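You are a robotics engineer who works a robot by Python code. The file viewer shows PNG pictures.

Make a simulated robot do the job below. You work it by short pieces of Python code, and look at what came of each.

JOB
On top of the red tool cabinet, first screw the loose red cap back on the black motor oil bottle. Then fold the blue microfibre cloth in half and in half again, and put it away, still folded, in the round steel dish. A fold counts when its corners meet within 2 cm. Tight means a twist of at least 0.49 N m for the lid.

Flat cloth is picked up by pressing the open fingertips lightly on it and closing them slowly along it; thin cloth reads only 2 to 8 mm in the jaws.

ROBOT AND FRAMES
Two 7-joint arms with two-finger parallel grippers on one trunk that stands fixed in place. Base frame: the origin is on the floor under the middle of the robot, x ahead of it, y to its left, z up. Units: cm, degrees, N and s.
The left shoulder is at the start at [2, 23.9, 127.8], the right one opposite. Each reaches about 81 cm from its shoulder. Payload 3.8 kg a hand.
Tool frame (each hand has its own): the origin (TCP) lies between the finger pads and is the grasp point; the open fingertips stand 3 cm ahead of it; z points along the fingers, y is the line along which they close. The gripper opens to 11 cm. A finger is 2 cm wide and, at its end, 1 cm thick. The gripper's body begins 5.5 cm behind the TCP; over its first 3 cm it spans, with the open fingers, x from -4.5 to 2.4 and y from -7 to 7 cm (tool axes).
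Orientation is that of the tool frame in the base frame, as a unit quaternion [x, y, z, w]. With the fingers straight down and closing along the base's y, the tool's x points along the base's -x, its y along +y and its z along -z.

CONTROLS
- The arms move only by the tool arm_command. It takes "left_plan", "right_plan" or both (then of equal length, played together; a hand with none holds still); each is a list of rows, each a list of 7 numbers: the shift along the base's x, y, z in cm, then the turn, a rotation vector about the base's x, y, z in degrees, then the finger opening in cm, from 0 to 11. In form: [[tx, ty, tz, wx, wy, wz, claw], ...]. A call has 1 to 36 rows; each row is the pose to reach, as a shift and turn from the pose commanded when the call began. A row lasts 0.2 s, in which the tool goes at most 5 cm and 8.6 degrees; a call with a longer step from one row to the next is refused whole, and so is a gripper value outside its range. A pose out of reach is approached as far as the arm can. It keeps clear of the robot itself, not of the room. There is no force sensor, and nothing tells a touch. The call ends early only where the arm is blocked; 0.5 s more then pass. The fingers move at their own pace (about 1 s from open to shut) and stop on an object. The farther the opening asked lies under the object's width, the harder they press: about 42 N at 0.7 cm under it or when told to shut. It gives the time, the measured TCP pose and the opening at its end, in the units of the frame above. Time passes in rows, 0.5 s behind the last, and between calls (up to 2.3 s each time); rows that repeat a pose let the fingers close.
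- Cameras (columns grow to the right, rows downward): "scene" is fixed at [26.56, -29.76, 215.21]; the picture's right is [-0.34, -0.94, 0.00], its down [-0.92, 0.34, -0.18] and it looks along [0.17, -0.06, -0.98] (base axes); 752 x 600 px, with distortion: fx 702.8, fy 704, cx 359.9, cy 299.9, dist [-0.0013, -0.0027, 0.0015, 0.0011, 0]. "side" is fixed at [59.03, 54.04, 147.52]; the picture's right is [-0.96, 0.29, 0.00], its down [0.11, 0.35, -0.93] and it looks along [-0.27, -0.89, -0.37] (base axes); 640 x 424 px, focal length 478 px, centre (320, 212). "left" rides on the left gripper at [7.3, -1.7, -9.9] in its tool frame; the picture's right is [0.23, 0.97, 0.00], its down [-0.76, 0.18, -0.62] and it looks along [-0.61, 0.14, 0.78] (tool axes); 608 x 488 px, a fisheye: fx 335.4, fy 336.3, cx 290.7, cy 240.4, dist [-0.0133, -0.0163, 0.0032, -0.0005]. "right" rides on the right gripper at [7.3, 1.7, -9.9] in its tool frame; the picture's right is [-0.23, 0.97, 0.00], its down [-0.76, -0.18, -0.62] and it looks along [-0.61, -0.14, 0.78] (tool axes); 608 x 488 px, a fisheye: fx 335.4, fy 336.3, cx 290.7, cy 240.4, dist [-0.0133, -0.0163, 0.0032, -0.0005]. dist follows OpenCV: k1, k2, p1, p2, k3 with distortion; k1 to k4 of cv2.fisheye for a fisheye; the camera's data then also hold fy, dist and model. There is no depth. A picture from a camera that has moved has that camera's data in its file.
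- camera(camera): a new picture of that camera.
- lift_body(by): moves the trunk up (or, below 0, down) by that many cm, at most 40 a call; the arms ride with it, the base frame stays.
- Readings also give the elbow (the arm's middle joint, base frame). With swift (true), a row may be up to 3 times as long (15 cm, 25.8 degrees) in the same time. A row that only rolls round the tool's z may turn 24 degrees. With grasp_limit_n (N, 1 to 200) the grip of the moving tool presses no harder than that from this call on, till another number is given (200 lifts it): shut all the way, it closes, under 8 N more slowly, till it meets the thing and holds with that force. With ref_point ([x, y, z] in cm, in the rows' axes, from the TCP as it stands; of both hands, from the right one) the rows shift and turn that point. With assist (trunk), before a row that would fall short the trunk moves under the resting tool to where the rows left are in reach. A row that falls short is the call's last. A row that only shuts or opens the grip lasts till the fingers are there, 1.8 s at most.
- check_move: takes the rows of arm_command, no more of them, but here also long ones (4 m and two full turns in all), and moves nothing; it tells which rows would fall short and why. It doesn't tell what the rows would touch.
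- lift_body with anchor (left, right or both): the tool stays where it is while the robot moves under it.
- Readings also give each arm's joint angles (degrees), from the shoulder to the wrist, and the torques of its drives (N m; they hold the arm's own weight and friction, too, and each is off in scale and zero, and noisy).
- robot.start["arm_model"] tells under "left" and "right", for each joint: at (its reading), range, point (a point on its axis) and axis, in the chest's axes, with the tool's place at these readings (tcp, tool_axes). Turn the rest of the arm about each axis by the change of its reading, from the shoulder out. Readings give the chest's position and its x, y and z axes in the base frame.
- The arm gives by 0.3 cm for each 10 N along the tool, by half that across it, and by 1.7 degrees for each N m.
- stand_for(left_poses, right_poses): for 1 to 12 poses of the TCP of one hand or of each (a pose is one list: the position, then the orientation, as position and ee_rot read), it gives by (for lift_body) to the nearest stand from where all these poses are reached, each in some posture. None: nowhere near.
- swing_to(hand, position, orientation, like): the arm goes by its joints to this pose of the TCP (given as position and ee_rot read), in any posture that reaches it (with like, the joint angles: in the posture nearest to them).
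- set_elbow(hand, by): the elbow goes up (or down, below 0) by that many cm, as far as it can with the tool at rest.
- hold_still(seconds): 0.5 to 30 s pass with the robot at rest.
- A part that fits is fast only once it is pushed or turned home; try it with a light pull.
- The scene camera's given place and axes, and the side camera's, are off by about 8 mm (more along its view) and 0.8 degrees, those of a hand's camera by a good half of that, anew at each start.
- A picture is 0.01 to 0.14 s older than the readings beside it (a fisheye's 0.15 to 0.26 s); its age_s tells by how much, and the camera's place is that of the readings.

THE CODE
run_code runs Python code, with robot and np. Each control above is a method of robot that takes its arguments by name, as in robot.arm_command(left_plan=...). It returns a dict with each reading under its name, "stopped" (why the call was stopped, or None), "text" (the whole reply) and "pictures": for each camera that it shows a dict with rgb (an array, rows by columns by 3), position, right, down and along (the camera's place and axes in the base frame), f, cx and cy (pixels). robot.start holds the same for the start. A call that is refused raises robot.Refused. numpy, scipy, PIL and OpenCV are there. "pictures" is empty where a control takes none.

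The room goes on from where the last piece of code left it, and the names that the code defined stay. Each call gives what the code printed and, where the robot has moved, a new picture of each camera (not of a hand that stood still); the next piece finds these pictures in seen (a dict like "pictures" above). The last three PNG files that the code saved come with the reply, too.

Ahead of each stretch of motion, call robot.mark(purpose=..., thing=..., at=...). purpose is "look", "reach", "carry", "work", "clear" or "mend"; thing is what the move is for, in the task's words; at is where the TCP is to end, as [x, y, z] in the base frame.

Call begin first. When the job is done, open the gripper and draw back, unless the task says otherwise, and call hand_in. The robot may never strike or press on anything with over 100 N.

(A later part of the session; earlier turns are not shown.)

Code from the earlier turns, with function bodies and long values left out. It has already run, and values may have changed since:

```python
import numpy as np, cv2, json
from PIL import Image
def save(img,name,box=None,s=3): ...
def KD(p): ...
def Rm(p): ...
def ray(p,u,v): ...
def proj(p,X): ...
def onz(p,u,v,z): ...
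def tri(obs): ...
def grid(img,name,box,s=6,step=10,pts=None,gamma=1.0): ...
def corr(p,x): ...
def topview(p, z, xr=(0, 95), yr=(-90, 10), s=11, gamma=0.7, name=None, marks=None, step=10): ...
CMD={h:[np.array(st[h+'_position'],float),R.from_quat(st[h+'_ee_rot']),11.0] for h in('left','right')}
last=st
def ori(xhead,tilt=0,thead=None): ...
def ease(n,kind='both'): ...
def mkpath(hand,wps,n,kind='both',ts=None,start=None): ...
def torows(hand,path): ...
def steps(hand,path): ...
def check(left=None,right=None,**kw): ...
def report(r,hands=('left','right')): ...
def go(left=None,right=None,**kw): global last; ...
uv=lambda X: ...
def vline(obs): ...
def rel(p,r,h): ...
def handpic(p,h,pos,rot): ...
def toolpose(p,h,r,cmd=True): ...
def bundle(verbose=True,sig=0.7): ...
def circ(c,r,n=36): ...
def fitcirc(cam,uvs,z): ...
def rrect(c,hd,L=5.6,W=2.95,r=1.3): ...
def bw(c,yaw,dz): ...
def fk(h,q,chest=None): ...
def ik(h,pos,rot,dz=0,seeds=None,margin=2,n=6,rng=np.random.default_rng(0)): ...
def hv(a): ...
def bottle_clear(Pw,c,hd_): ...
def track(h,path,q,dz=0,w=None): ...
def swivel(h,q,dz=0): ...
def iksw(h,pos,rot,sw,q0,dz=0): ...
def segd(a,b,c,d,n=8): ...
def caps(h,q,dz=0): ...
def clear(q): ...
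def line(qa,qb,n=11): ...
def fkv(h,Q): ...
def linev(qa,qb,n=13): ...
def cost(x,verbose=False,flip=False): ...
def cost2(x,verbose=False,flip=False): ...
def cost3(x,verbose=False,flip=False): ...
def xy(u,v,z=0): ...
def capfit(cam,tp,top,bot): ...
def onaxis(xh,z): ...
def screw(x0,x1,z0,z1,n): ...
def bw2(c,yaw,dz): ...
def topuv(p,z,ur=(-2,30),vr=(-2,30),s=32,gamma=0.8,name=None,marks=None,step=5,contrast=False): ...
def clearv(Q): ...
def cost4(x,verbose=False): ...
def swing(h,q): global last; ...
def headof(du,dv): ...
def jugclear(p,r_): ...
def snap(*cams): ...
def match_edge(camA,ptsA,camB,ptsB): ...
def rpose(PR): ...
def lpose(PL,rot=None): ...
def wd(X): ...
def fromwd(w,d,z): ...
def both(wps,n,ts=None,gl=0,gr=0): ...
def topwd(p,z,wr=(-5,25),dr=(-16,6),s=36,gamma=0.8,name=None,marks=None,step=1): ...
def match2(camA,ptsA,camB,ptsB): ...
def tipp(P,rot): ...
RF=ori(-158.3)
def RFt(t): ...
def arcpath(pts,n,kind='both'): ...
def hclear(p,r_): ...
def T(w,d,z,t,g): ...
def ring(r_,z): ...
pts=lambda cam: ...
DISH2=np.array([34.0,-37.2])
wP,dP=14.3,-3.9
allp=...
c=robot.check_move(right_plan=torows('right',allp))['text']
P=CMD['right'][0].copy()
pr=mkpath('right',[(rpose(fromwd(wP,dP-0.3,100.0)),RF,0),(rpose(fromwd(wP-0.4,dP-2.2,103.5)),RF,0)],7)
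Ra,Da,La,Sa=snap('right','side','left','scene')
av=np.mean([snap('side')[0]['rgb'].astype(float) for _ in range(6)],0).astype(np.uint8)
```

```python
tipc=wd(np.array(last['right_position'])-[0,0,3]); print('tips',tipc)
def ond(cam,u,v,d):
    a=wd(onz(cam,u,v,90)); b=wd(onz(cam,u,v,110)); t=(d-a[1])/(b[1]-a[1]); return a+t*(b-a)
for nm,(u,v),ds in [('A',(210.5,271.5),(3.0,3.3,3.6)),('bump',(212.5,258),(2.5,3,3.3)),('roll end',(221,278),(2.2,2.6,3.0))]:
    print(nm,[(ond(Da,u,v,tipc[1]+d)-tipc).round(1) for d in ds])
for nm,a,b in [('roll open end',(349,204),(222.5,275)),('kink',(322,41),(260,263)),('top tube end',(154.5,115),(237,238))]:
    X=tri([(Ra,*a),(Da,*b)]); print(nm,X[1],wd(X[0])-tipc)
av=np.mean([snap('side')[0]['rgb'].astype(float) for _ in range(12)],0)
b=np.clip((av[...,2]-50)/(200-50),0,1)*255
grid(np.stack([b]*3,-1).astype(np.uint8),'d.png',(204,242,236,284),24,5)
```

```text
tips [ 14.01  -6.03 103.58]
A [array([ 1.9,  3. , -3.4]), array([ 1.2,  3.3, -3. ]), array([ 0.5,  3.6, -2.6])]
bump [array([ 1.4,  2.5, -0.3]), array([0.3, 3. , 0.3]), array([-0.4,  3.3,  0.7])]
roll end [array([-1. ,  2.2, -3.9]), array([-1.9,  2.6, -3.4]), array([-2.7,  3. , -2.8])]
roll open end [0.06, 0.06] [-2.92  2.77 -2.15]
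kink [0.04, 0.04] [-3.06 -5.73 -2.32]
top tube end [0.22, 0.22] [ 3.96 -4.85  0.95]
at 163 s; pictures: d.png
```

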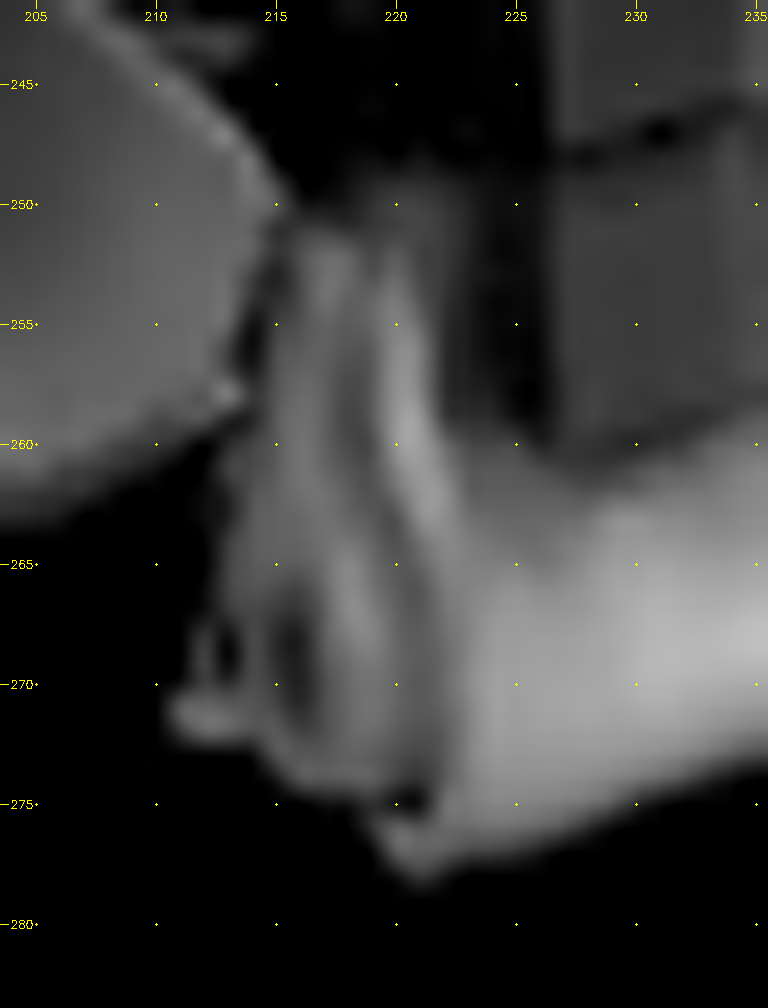

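```python
wF,dF=10.53,-22.65
wps=[(12.9,-13,105.2),(11.9,-21.2,104.4),(11.75,dF,101.6),(11.6,dF,99.7),(wF,dF,97.65)]
pr=mkpath('right',[(rpose(fromwd(*x)),RF,0) for x in wps],20,ts=[0,0.24,0.52,0.67,0.8,1])
print(steps('right',pr)); print(np.array([wd(p-[0,0,3]) for p,_,_ in pr]).round(1))
c=robot.check_move(right_plan=torows('right',pr))['text']; print(c)
if c.startswith('every'):
    robot.mark(purpose='carry',thing='folded blue microfibre cloth into the round steel dish',at=[float(x) for x in pr[-1][0]])
    r=go(right=pr)
    Ra,Da,La,Sa=snap('right','side','left','scene')
    grid(Ra['rgb'],'r.png',(70,0,500,330),3,20,gamma=0.8)
    av=np.mean([snap('side')[0]['rgb'].astype(float) for _ in range(3)],0).astype(np.uint8)
    grid(av,'d.png',(268,222,352,284),13,10,gamma=0.8)
    grid(La['rgb'],'l.png',(440,10,570,130),8,10,gamma=0.9)
```

```text
(np.float64(2.802129647456395), np.float64(0.0))
[[ 13.8  -6.5 103.7]
 [ 13.8  -7.  103.8]
 [ 13.7  -7.6 104.1]
 [ 13.5  -8.6 104.4]
 [ 13.3  -9.8 104.8]
 [ 13.1 -11.5 105.1]
 [ 12.8 -13.4 105.2]
 [ 12.5 -15.9 105.1]
 [ 12.2 -18.7 104.9]
 [ 11.9 -20.9 104.5]
 [ 11.8 -22.1 103.4]
 [ 11.7 -22.7 101.6]
 [ 11.7 -22.7 100.4]
 [ 11.6 -22.6  99.5]
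 [ 11.4 -22.6  98.9]
 [ 11.1 -22.6  98.4]
 [ 10.9 -22.6  98.1]
 [ 10.8 -22.6  97.9]
 [ 10.6 -22.6  97.8]
 [ 10.5 -22.6  97.6]]
every row is in reach
right pos [35.49, -36.77, 101.41] err [ 0.14 -0.11  0.76] roterr [ 0.09 -0.45 -0.27] gap 1.49 
   q [80.9, 76.8, -93.7, 119.1, 81.7, -79.6, 21.6] tq [1.19, -0.3, -0.06, 1.19, 0.55, 0.11, -0.08] elbow [11.91, -54.35, 125.88]
t 167.7 chest [-0.01, 0.01, 127.77] stopped None
at 168 s; pictures: scene, right, side, r.png, d.png, l.png
```

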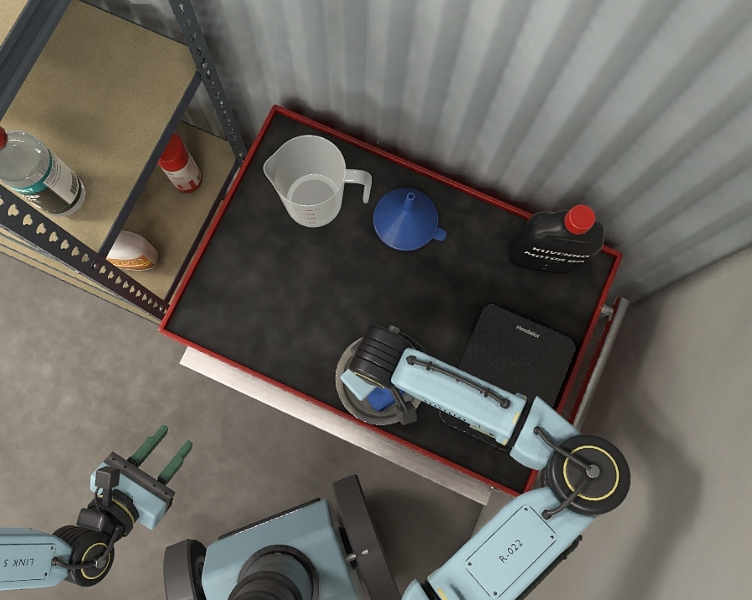

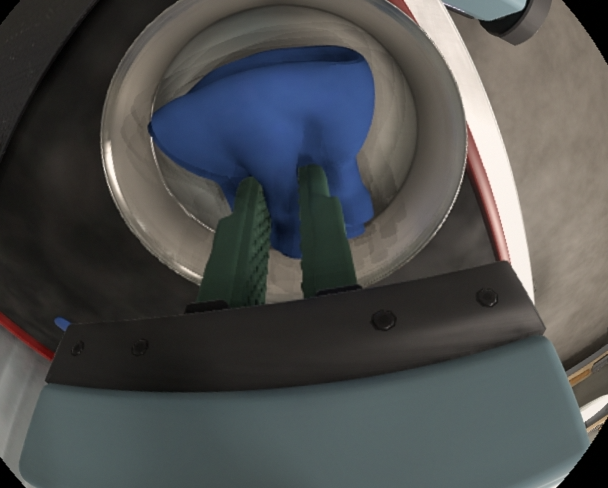

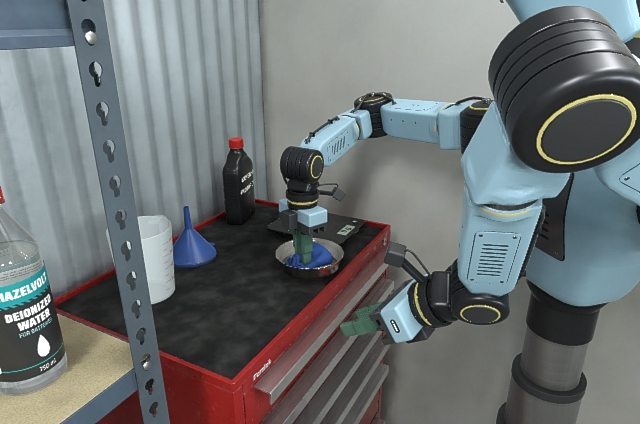

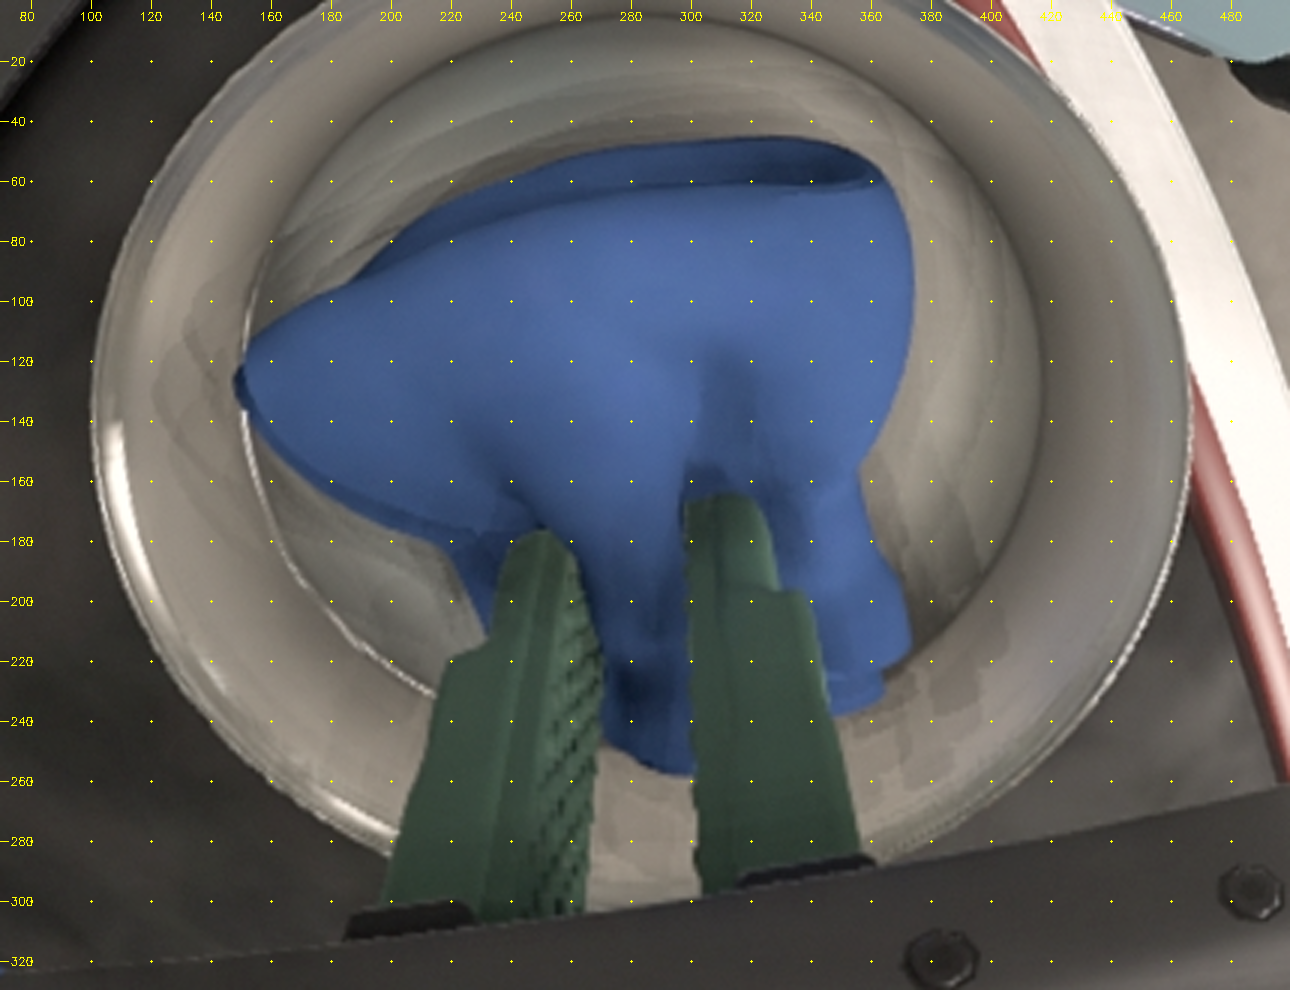

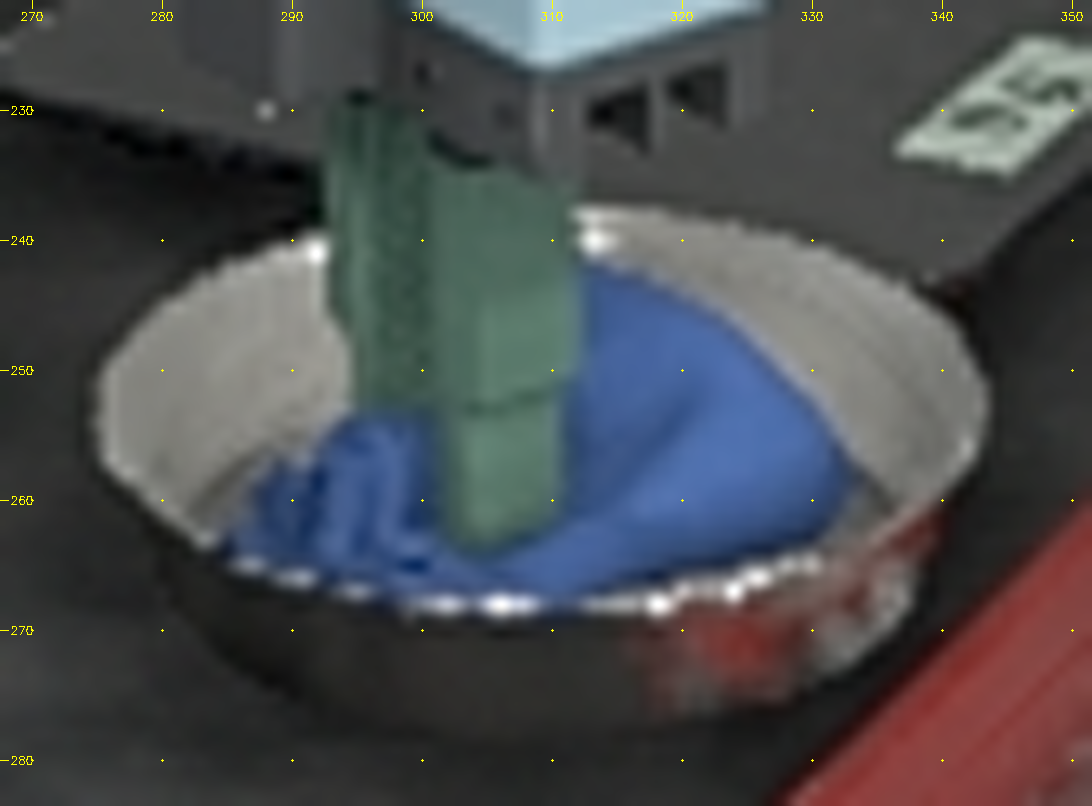

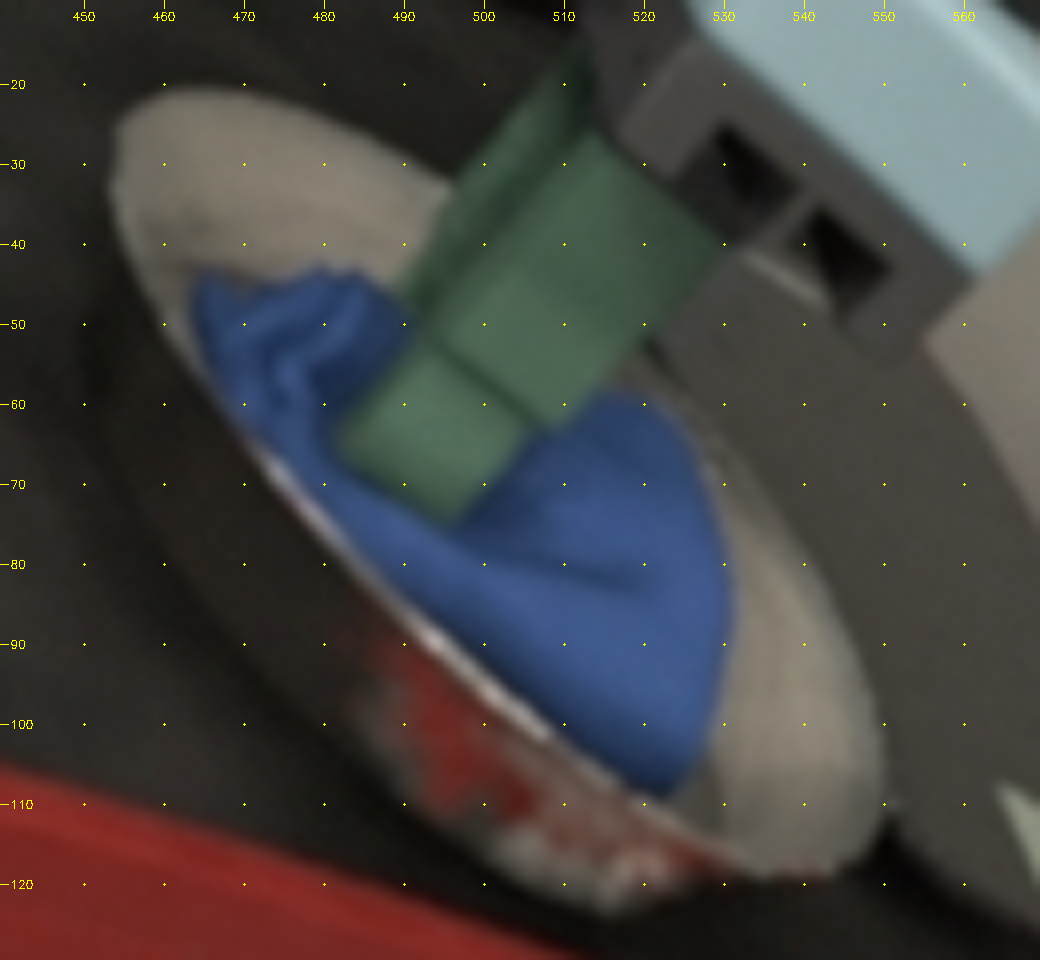

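```python
pr=[(rpose(fromwd(wF,dF,98.1)),RF,0),(rpose(fromwd(wF,dF,98.35)),RF,0)]
pr+=[(rpose(fromwd(wF,dF,98.35)),RF,g) for g in (2.0,2.5,3.0,3.5,4.0,4.5,5.0,5.4)]
robot.mark(purpose='carry',thing='folded blue microfibre cloth (lay it flat in the dish)',at=[float(x) for x in pr[-1][0]])
r=go(right=pr)
Ra,Da,La,Sa=snap('right','side','left','scene')
grid(Ra['rgb'],'r.png',(70,0,500,330),3,20,gamma=0.8)
av=np.mean([snap('side')[0]['rgb'].astype(float) for _ in range(3)],0).astype(np.uint8)
grid(av,'d.png',(268,222,352,284),13,10,gamma=0.8)
grid(La['rgb'],'l.png',(440,10,570,130),8,10,gamma=0.9)
```

```text
right pos [35.33, -36.62, 101.62] err [-0.02  0.04  0.27] roterr [ 0.27 -0.18 -0.14] gap 5.34 
   q [80.8, 76.9, -93.3, 119.2, 82.3, -80.0, 21.4] tq [5.69, 0.99, 4.11, 0.19, -0.01, -0.28, -0.14] elbow [11.98, -54.87, 126.03]
t 170.8 chest [0.03, -0.03, 127.76] stopped None
at 171 s; pictures: scene, right, side, r.png, d.png, l.png
```

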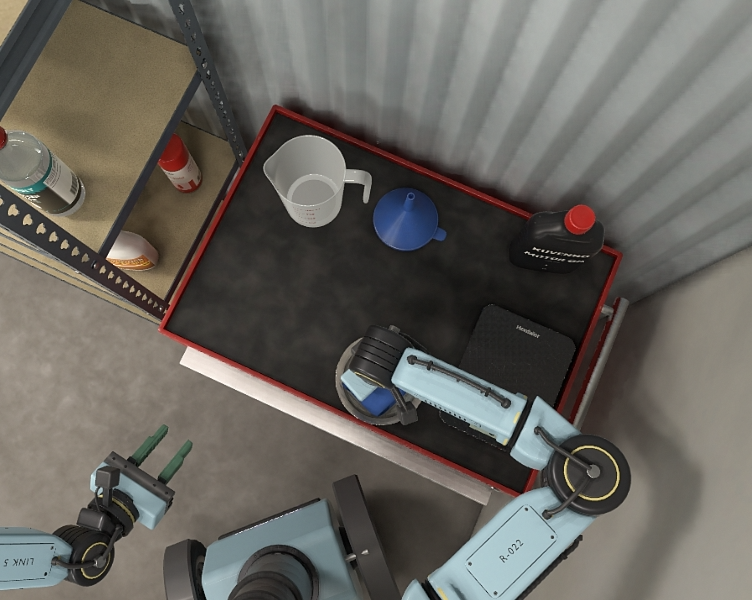

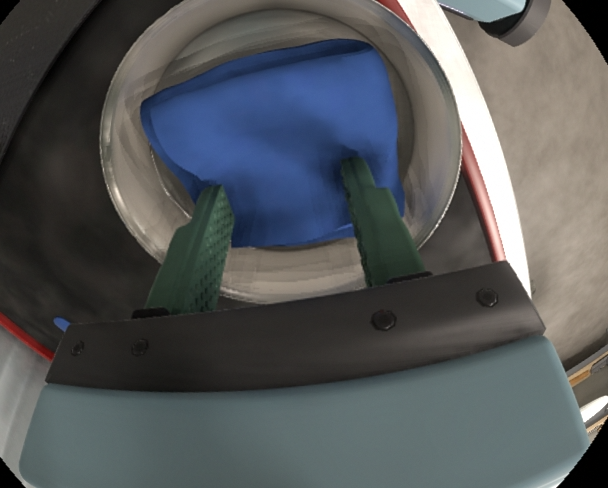

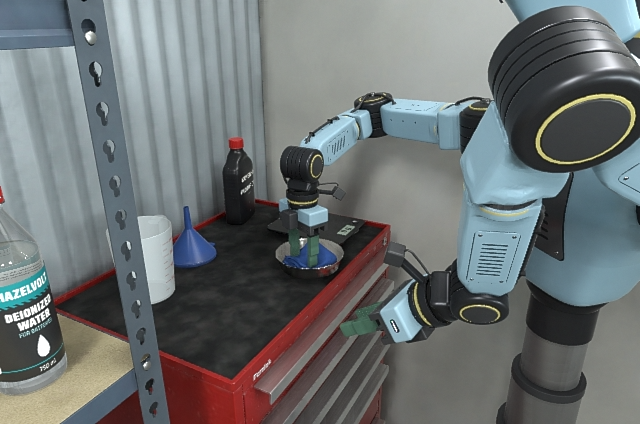

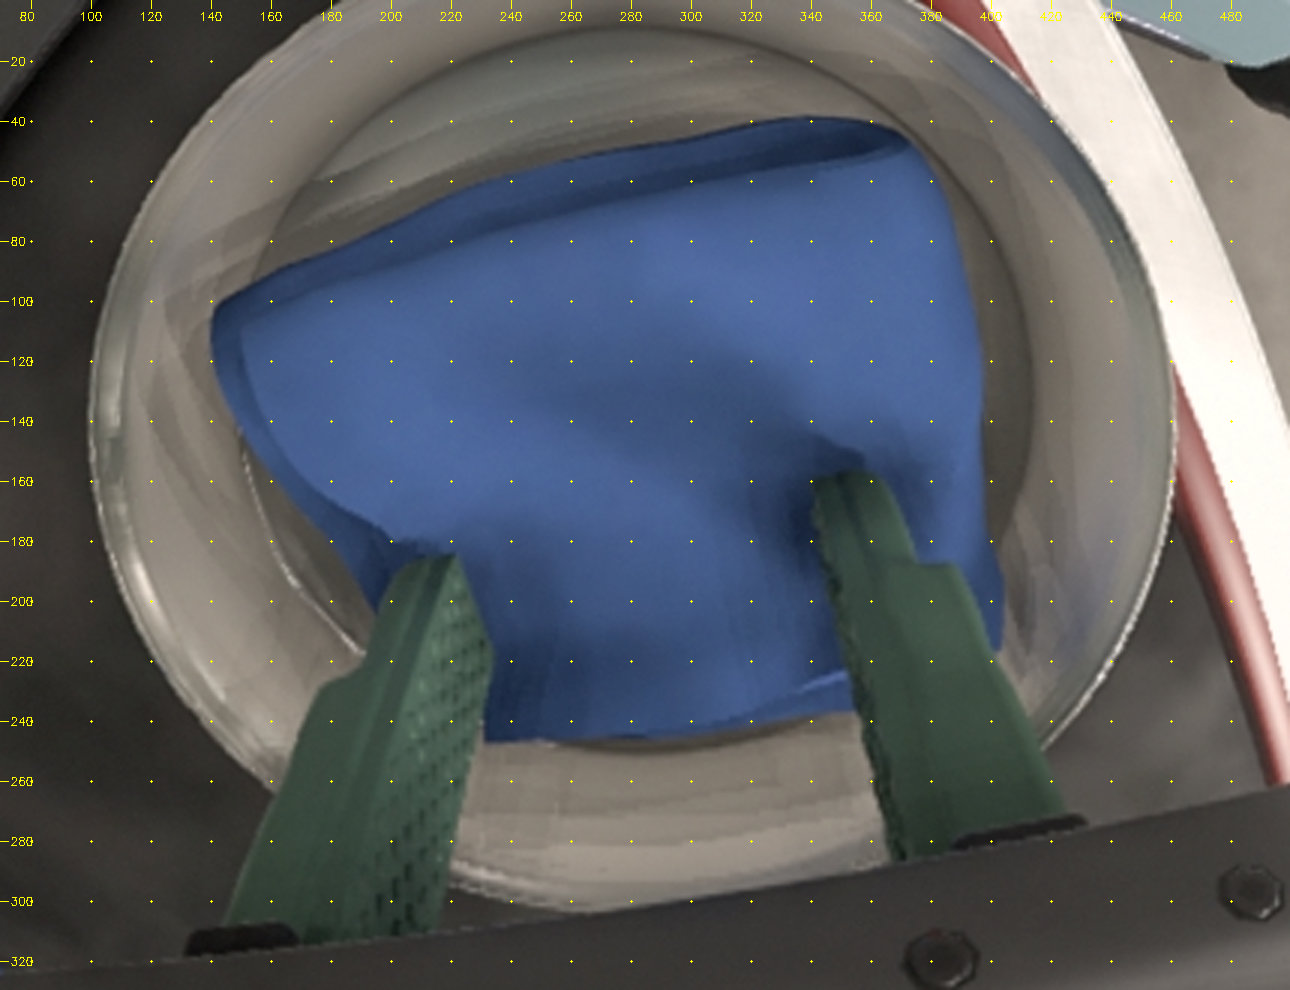

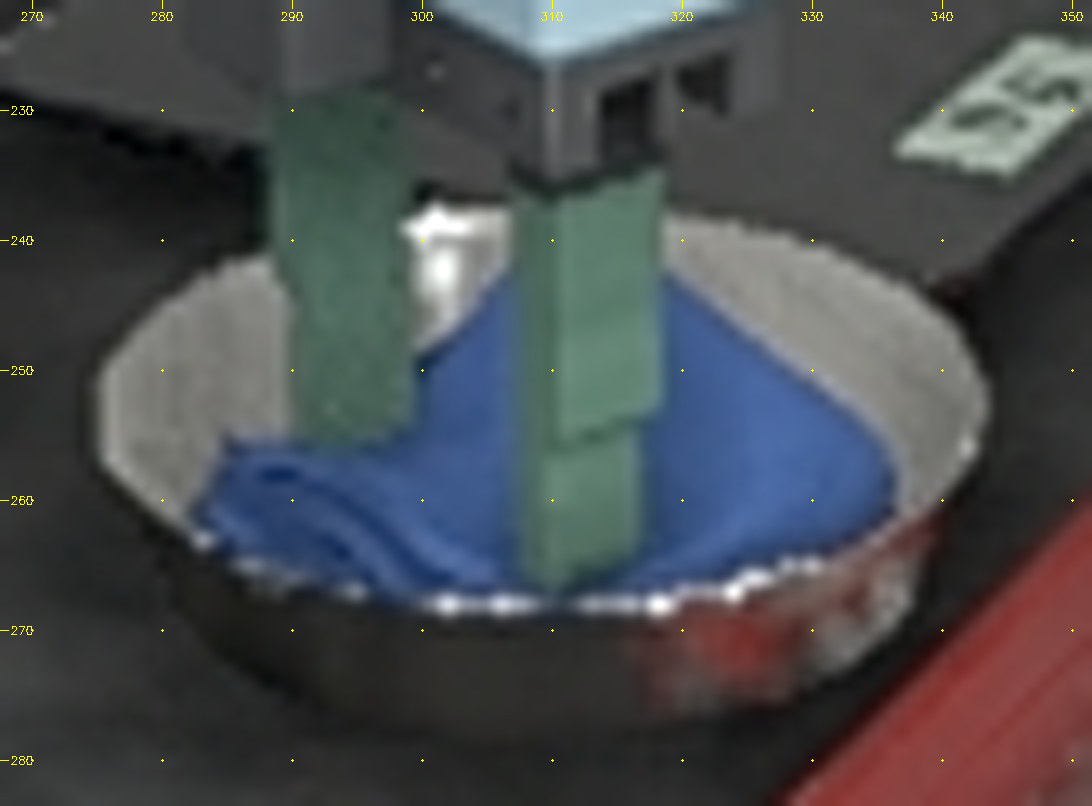

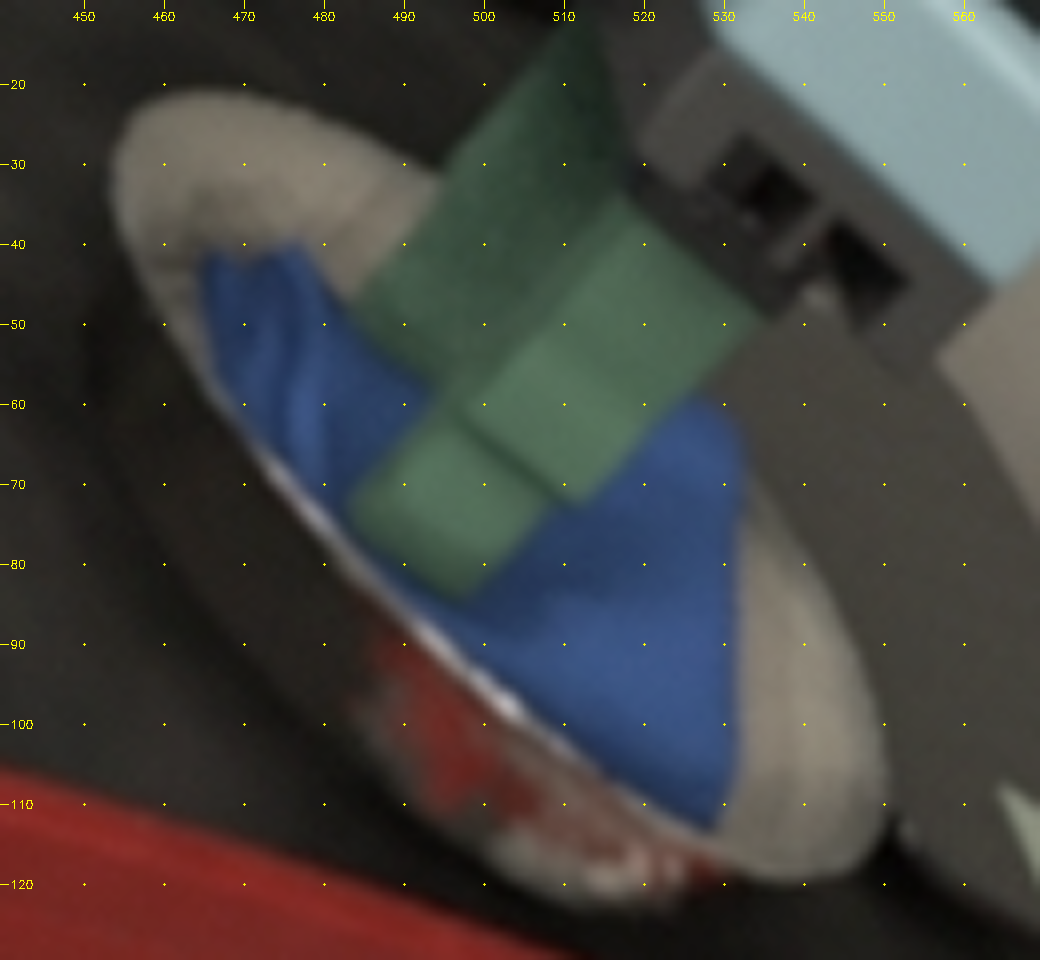

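```python
pr=mkpath('right',[(rpose(fromwd(wF,dF,100.6)),RF,5.4),(rpose(fromwd(wF+0.6,dF+0.7,104)),RF,6.2),(rpose(fromwd(14.5,-17.8,109.5)),RF,8.0)],11,ts=[0,0.25,0.5,1])
print(steps('right',pr))
c=robot.check_move(right_plan=torows('right',pr))['text']; print(c)
if c.startswith('every'):
    robot.mark(purpose='clear',thing='blue microfibre cloth in the round steel dish',at=[float(x) for x in pr[-1][0]])
    r=go(right=pr)
    Ra,Da,La,Sa=snap('right','side','left','scene')
    grid(Ra['rgb'],'r.png',(220,0,440,150),6,10,gamma=0.8)
    av=np.mean([snap('side')[0]['rgb'].astype(float) for _ in range(6)],0).astype(np.uint8)
    grid(av,'d.png',(268,222,352,284),13,10,gamma=0.8)
    grid(La['rgb'],'l.png',(440,10,570,130),8,10,gamma=0.9)
```

```text
(np.float64(2.226257862756012), np.float64(0.0))
every row is in reach
right pos [41.34, -38.75, 112.56] err [ 0.02 -0.2   0.06] roterr [-0.02  0.11 -0.02] gap 7.98 
   q [90.7, 70.6, -84.8, 105.8, 91.9, -95.7, 13.7] tq [10.38, -0.75, 6.85, -0.37, -0.01, -0.18, -0.11] elbow [15.55, -53.25, 128.54]
t 173.6 chest [0.02, -0.1, 128.17] stopped None
at 174 s; pictures: scene, right, side, r.png, d.png, l.png
```

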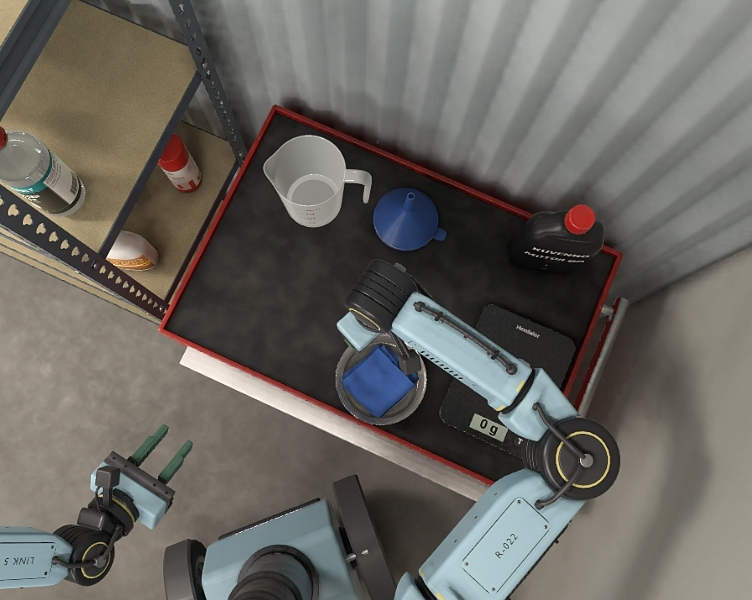

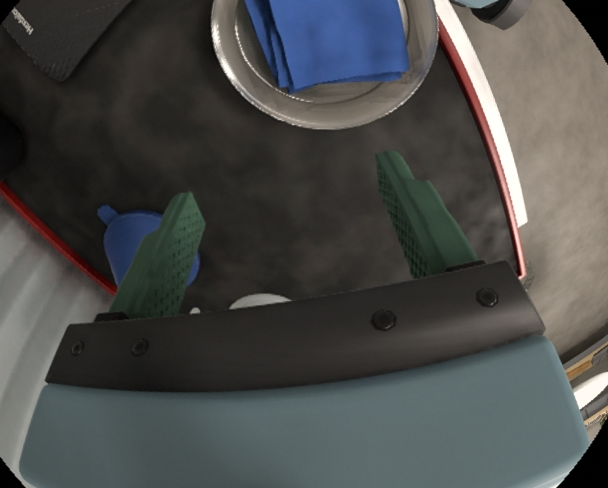

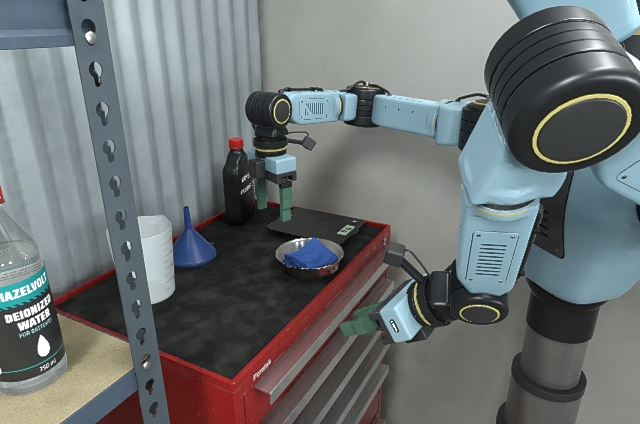

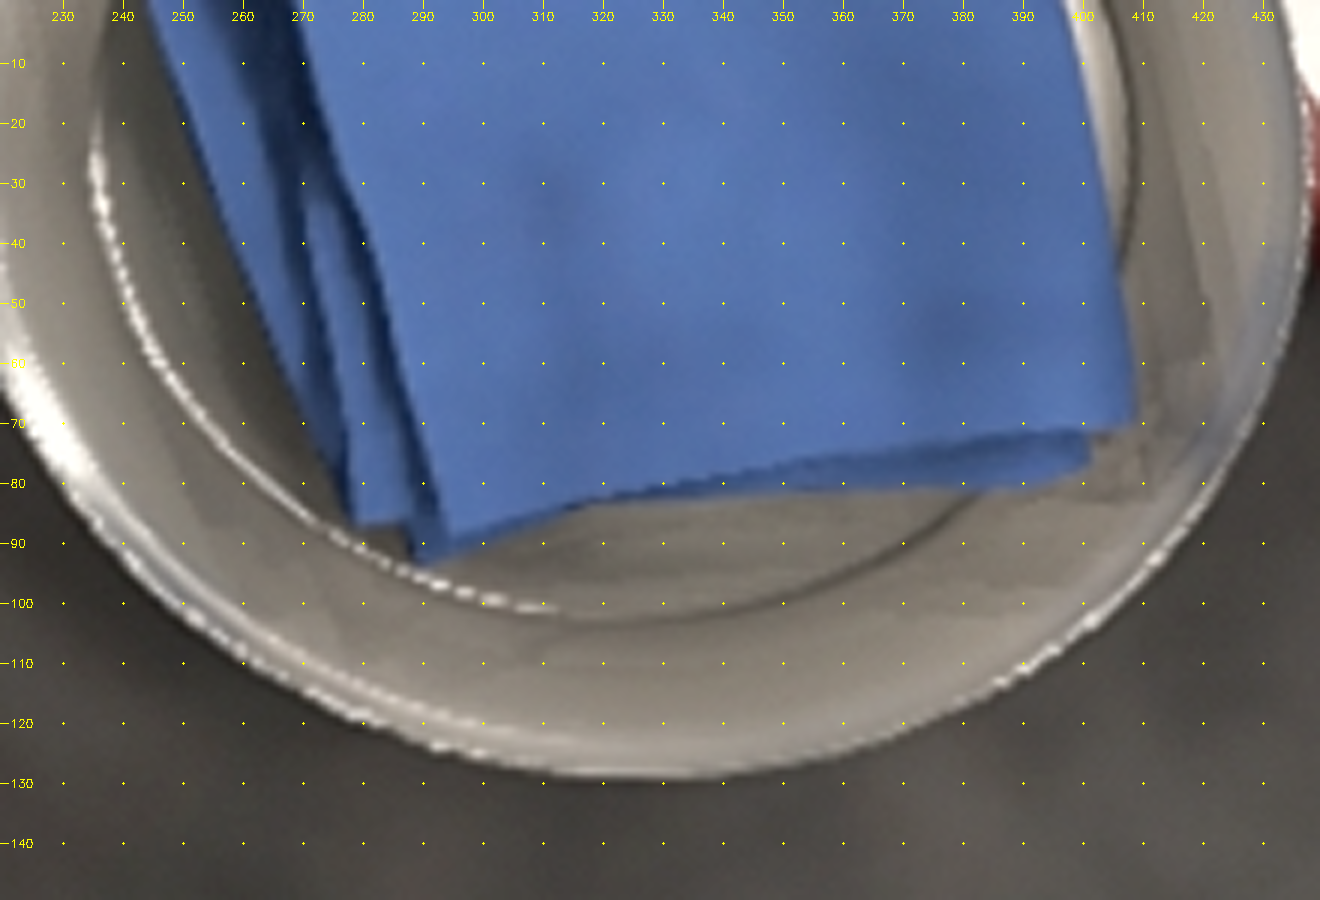

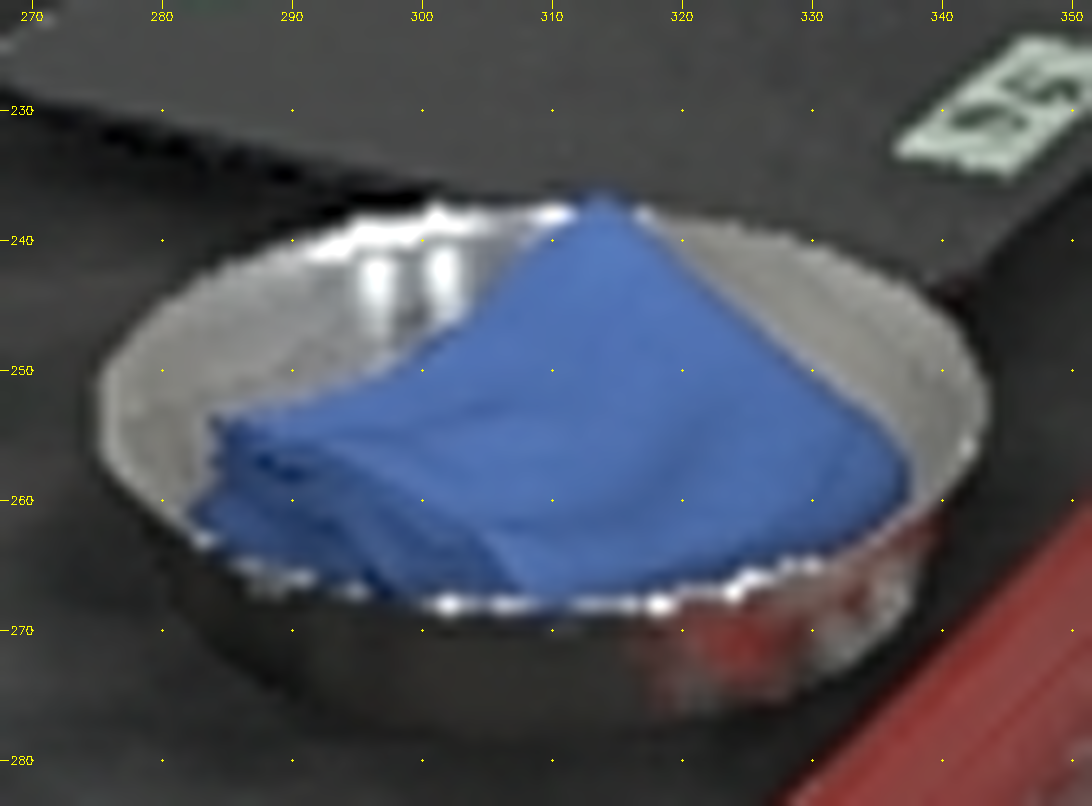

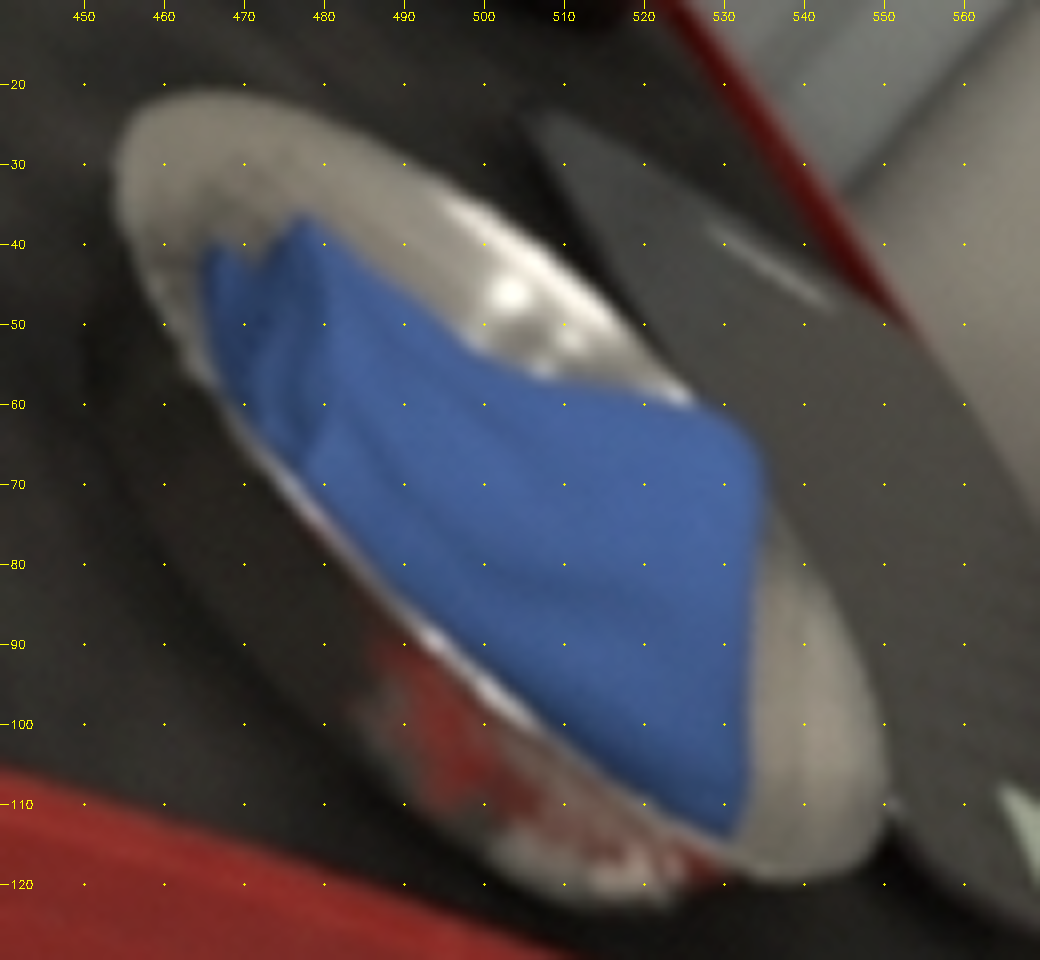

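```python
avR=np.mean([snap('right')[0]['rgb'].astype(float) for _ in range(4)],0).astype(np.uint8)
grid(avR,'r.png',(262,62,322,104),18,5,gamma=0.7)
zs=np.arange(97.3,100.01,0.3)
feat={'A':(289,94),'D':(294.5,89.5),'C':(278.5,87.3)}
ptsD=[];ptsL=[]
for k,(u,v) in feat.items():
    P=np.array([onz(Ra,u,v,z) for z in zs]); a=proj(Da,P); b=proj(La,P); ptsD+=list(a); ptsL+=list(b)
    print(k); print(np.c_[np.array([wd(p) for p in P]),a,b].round(1))
av=np.mean([snap('side')[0]['rgb'].astype(float) for _ in range(10)],0).astype(np.uint8)
grid(av,'d.png',(274,244,304,272),30,5,pts=ptsD,gamma=0.8)
avL=np.mean([snap('left')[0]['rgb'].astype(float) for _ in range(6)],0).astype(np.uint8)
grid(avL,'l.png',(455,26,495,66),22,5,pts=ptsL,gamma=0.8)
```

```text
A
[[ 14.2 -19.1  97.3 281.1 263.7 462.5  42.3]
 [ 14.2 -19.1  97.6 281.4 262.4 464.1  41.1]
 [ 14.1 -19.2  97.9 281.6 261.1 465.7  40. ]
 [ 14.1 -19.3  98.2 281.9 259.9 467.3  38.8]
 [ 14.1 -19.4  98.5 282.2 258.6 468.9  37.7]
 [ 14.1 -19.4  98.8 282.4 257.3 470.6  36.5]
 [ 14.1 -19.5  99.1 282.7 256.1 472.2  35.4]
 [ 14.1 -19.6  99.4 283.  254.8 473.8  34.2]
 [ 14.  -19.6  99.7 283.2 253.5 475.5  33. ]
 [ 14.  -19.7 100.  283.5 252.2 477.1  31.9]]
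D
[[ 13.7 -19.3  97.3 283.3 264.1 464.1  45. ]
 [ 13.7 -19.4  97.6 283.5 262.9 465.7  43.9]
 [ 13.7 -19.5  97.9 283.8 261.6 467.3  42.7]
 [ 13.7 -19.5  98.2 284.  260.3 468.9  41.5]
 [ 13.7 -19.6  98.5 284.3 259.  470.5  40.3]
 [ 13.6 -19.7  98.8 284.5 257.8 472.1  39.1]
 [ 13.6 -19.7  99.1 284.7 256.5 473.8  37.9]
 [ 13.6 -19.8  99.4 285.  255.2 475.4  36.7]
 [ 13.6 -19.9  99.7 285.2 253.9 477.   35.5]
 [ 13.6 -19.9 100.  285.5 252.6 478.7  34.3]]
C
[[ 14.8 -19.8  97.3 282.1 261.7 467.2  43.1]
 [ 14.8 -19.8  97.6 282.3 260.5 468.7  41.9]
 [ 14.8 -19.9  97.9 282.6 259.2 470.3  40.8]
 [ 14.7 -20.   98.2 282.8 258.  471.8  39.7]
 [ 14.7 -20.   98.5 283.1 256.8 473.4  38.5]
 [ 14.7 -20.1  98.8 283.4 255.5 474.9  37.4]
 [ 14.7 -20.1  99.1 283.6 254.3 476.5  36.3]
 [ 14.6 -20.2  99.4 283.9 253.  478.   35.1]
 [ 14.6 -20.3  99.7 284.1 251.8 479.6  34. ]
 [ 14.6 -20.3 100.  284.4 250.5 481.2  32.8]]
at 174 s; pictures: r.png, d.png, l.png
```

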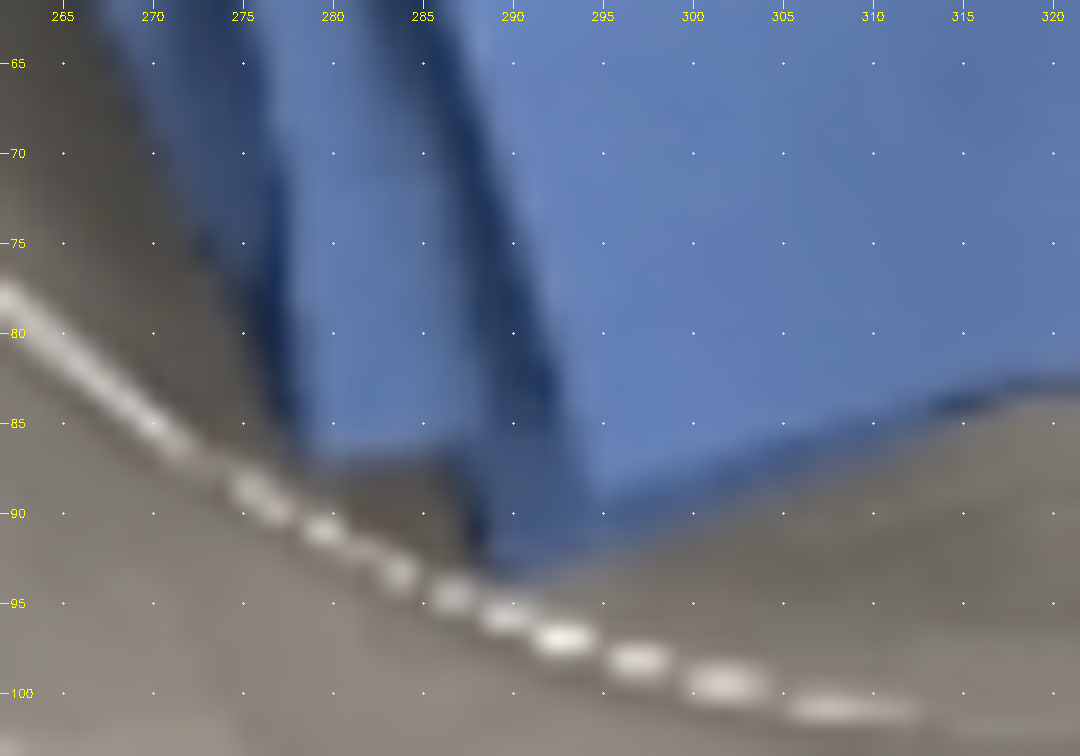

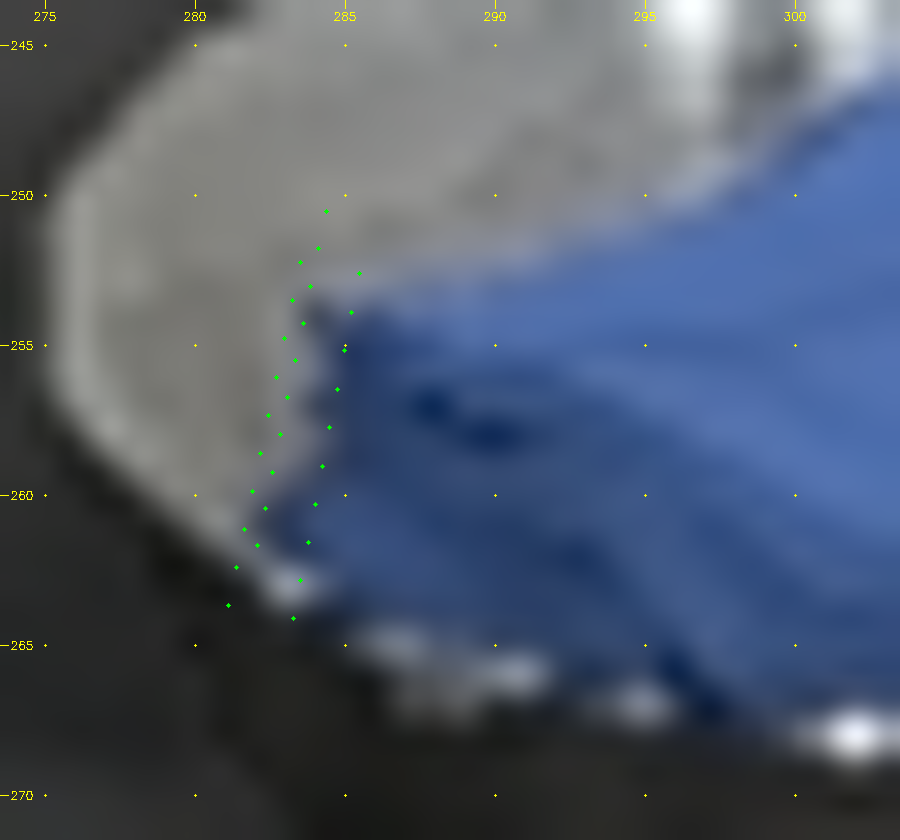

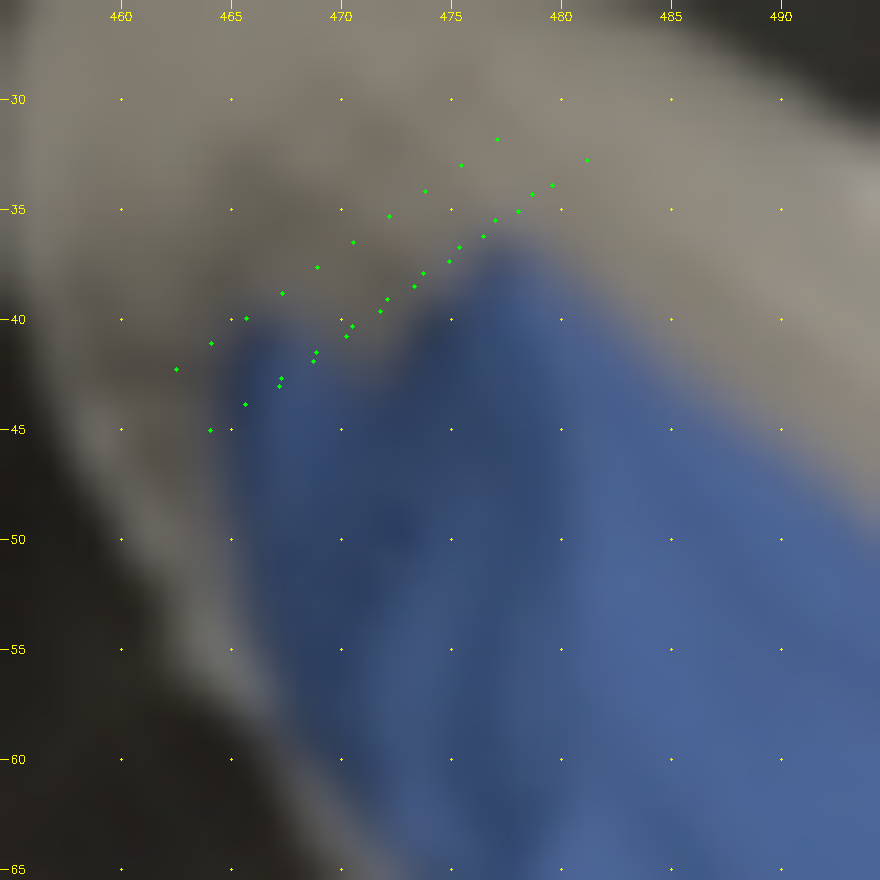

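```python
s0=robot.start['pictures']['scene']['rgb']; d0=robot.start['pictures']['side']['rgb']
a=np.concatenate([s0[90:510,140:650],Sa['rgb'][90:510,140:650]],1)
Image.fromarray(np.ascontiguousarray(a)).resize((1530,630),Image.BICUBIC).save('cmp.png')
b=np.concatenate([d0[120:340,120:400],Da['rgb'][120:340,120:400]],1)
Image.fromarray(np.ascontiguousarray(b)).resize((1400,550),Image.BICUBIC).save('cmp2.png')
```

```text
at 174 s; pictures: cmp.png, cmp2.png
```

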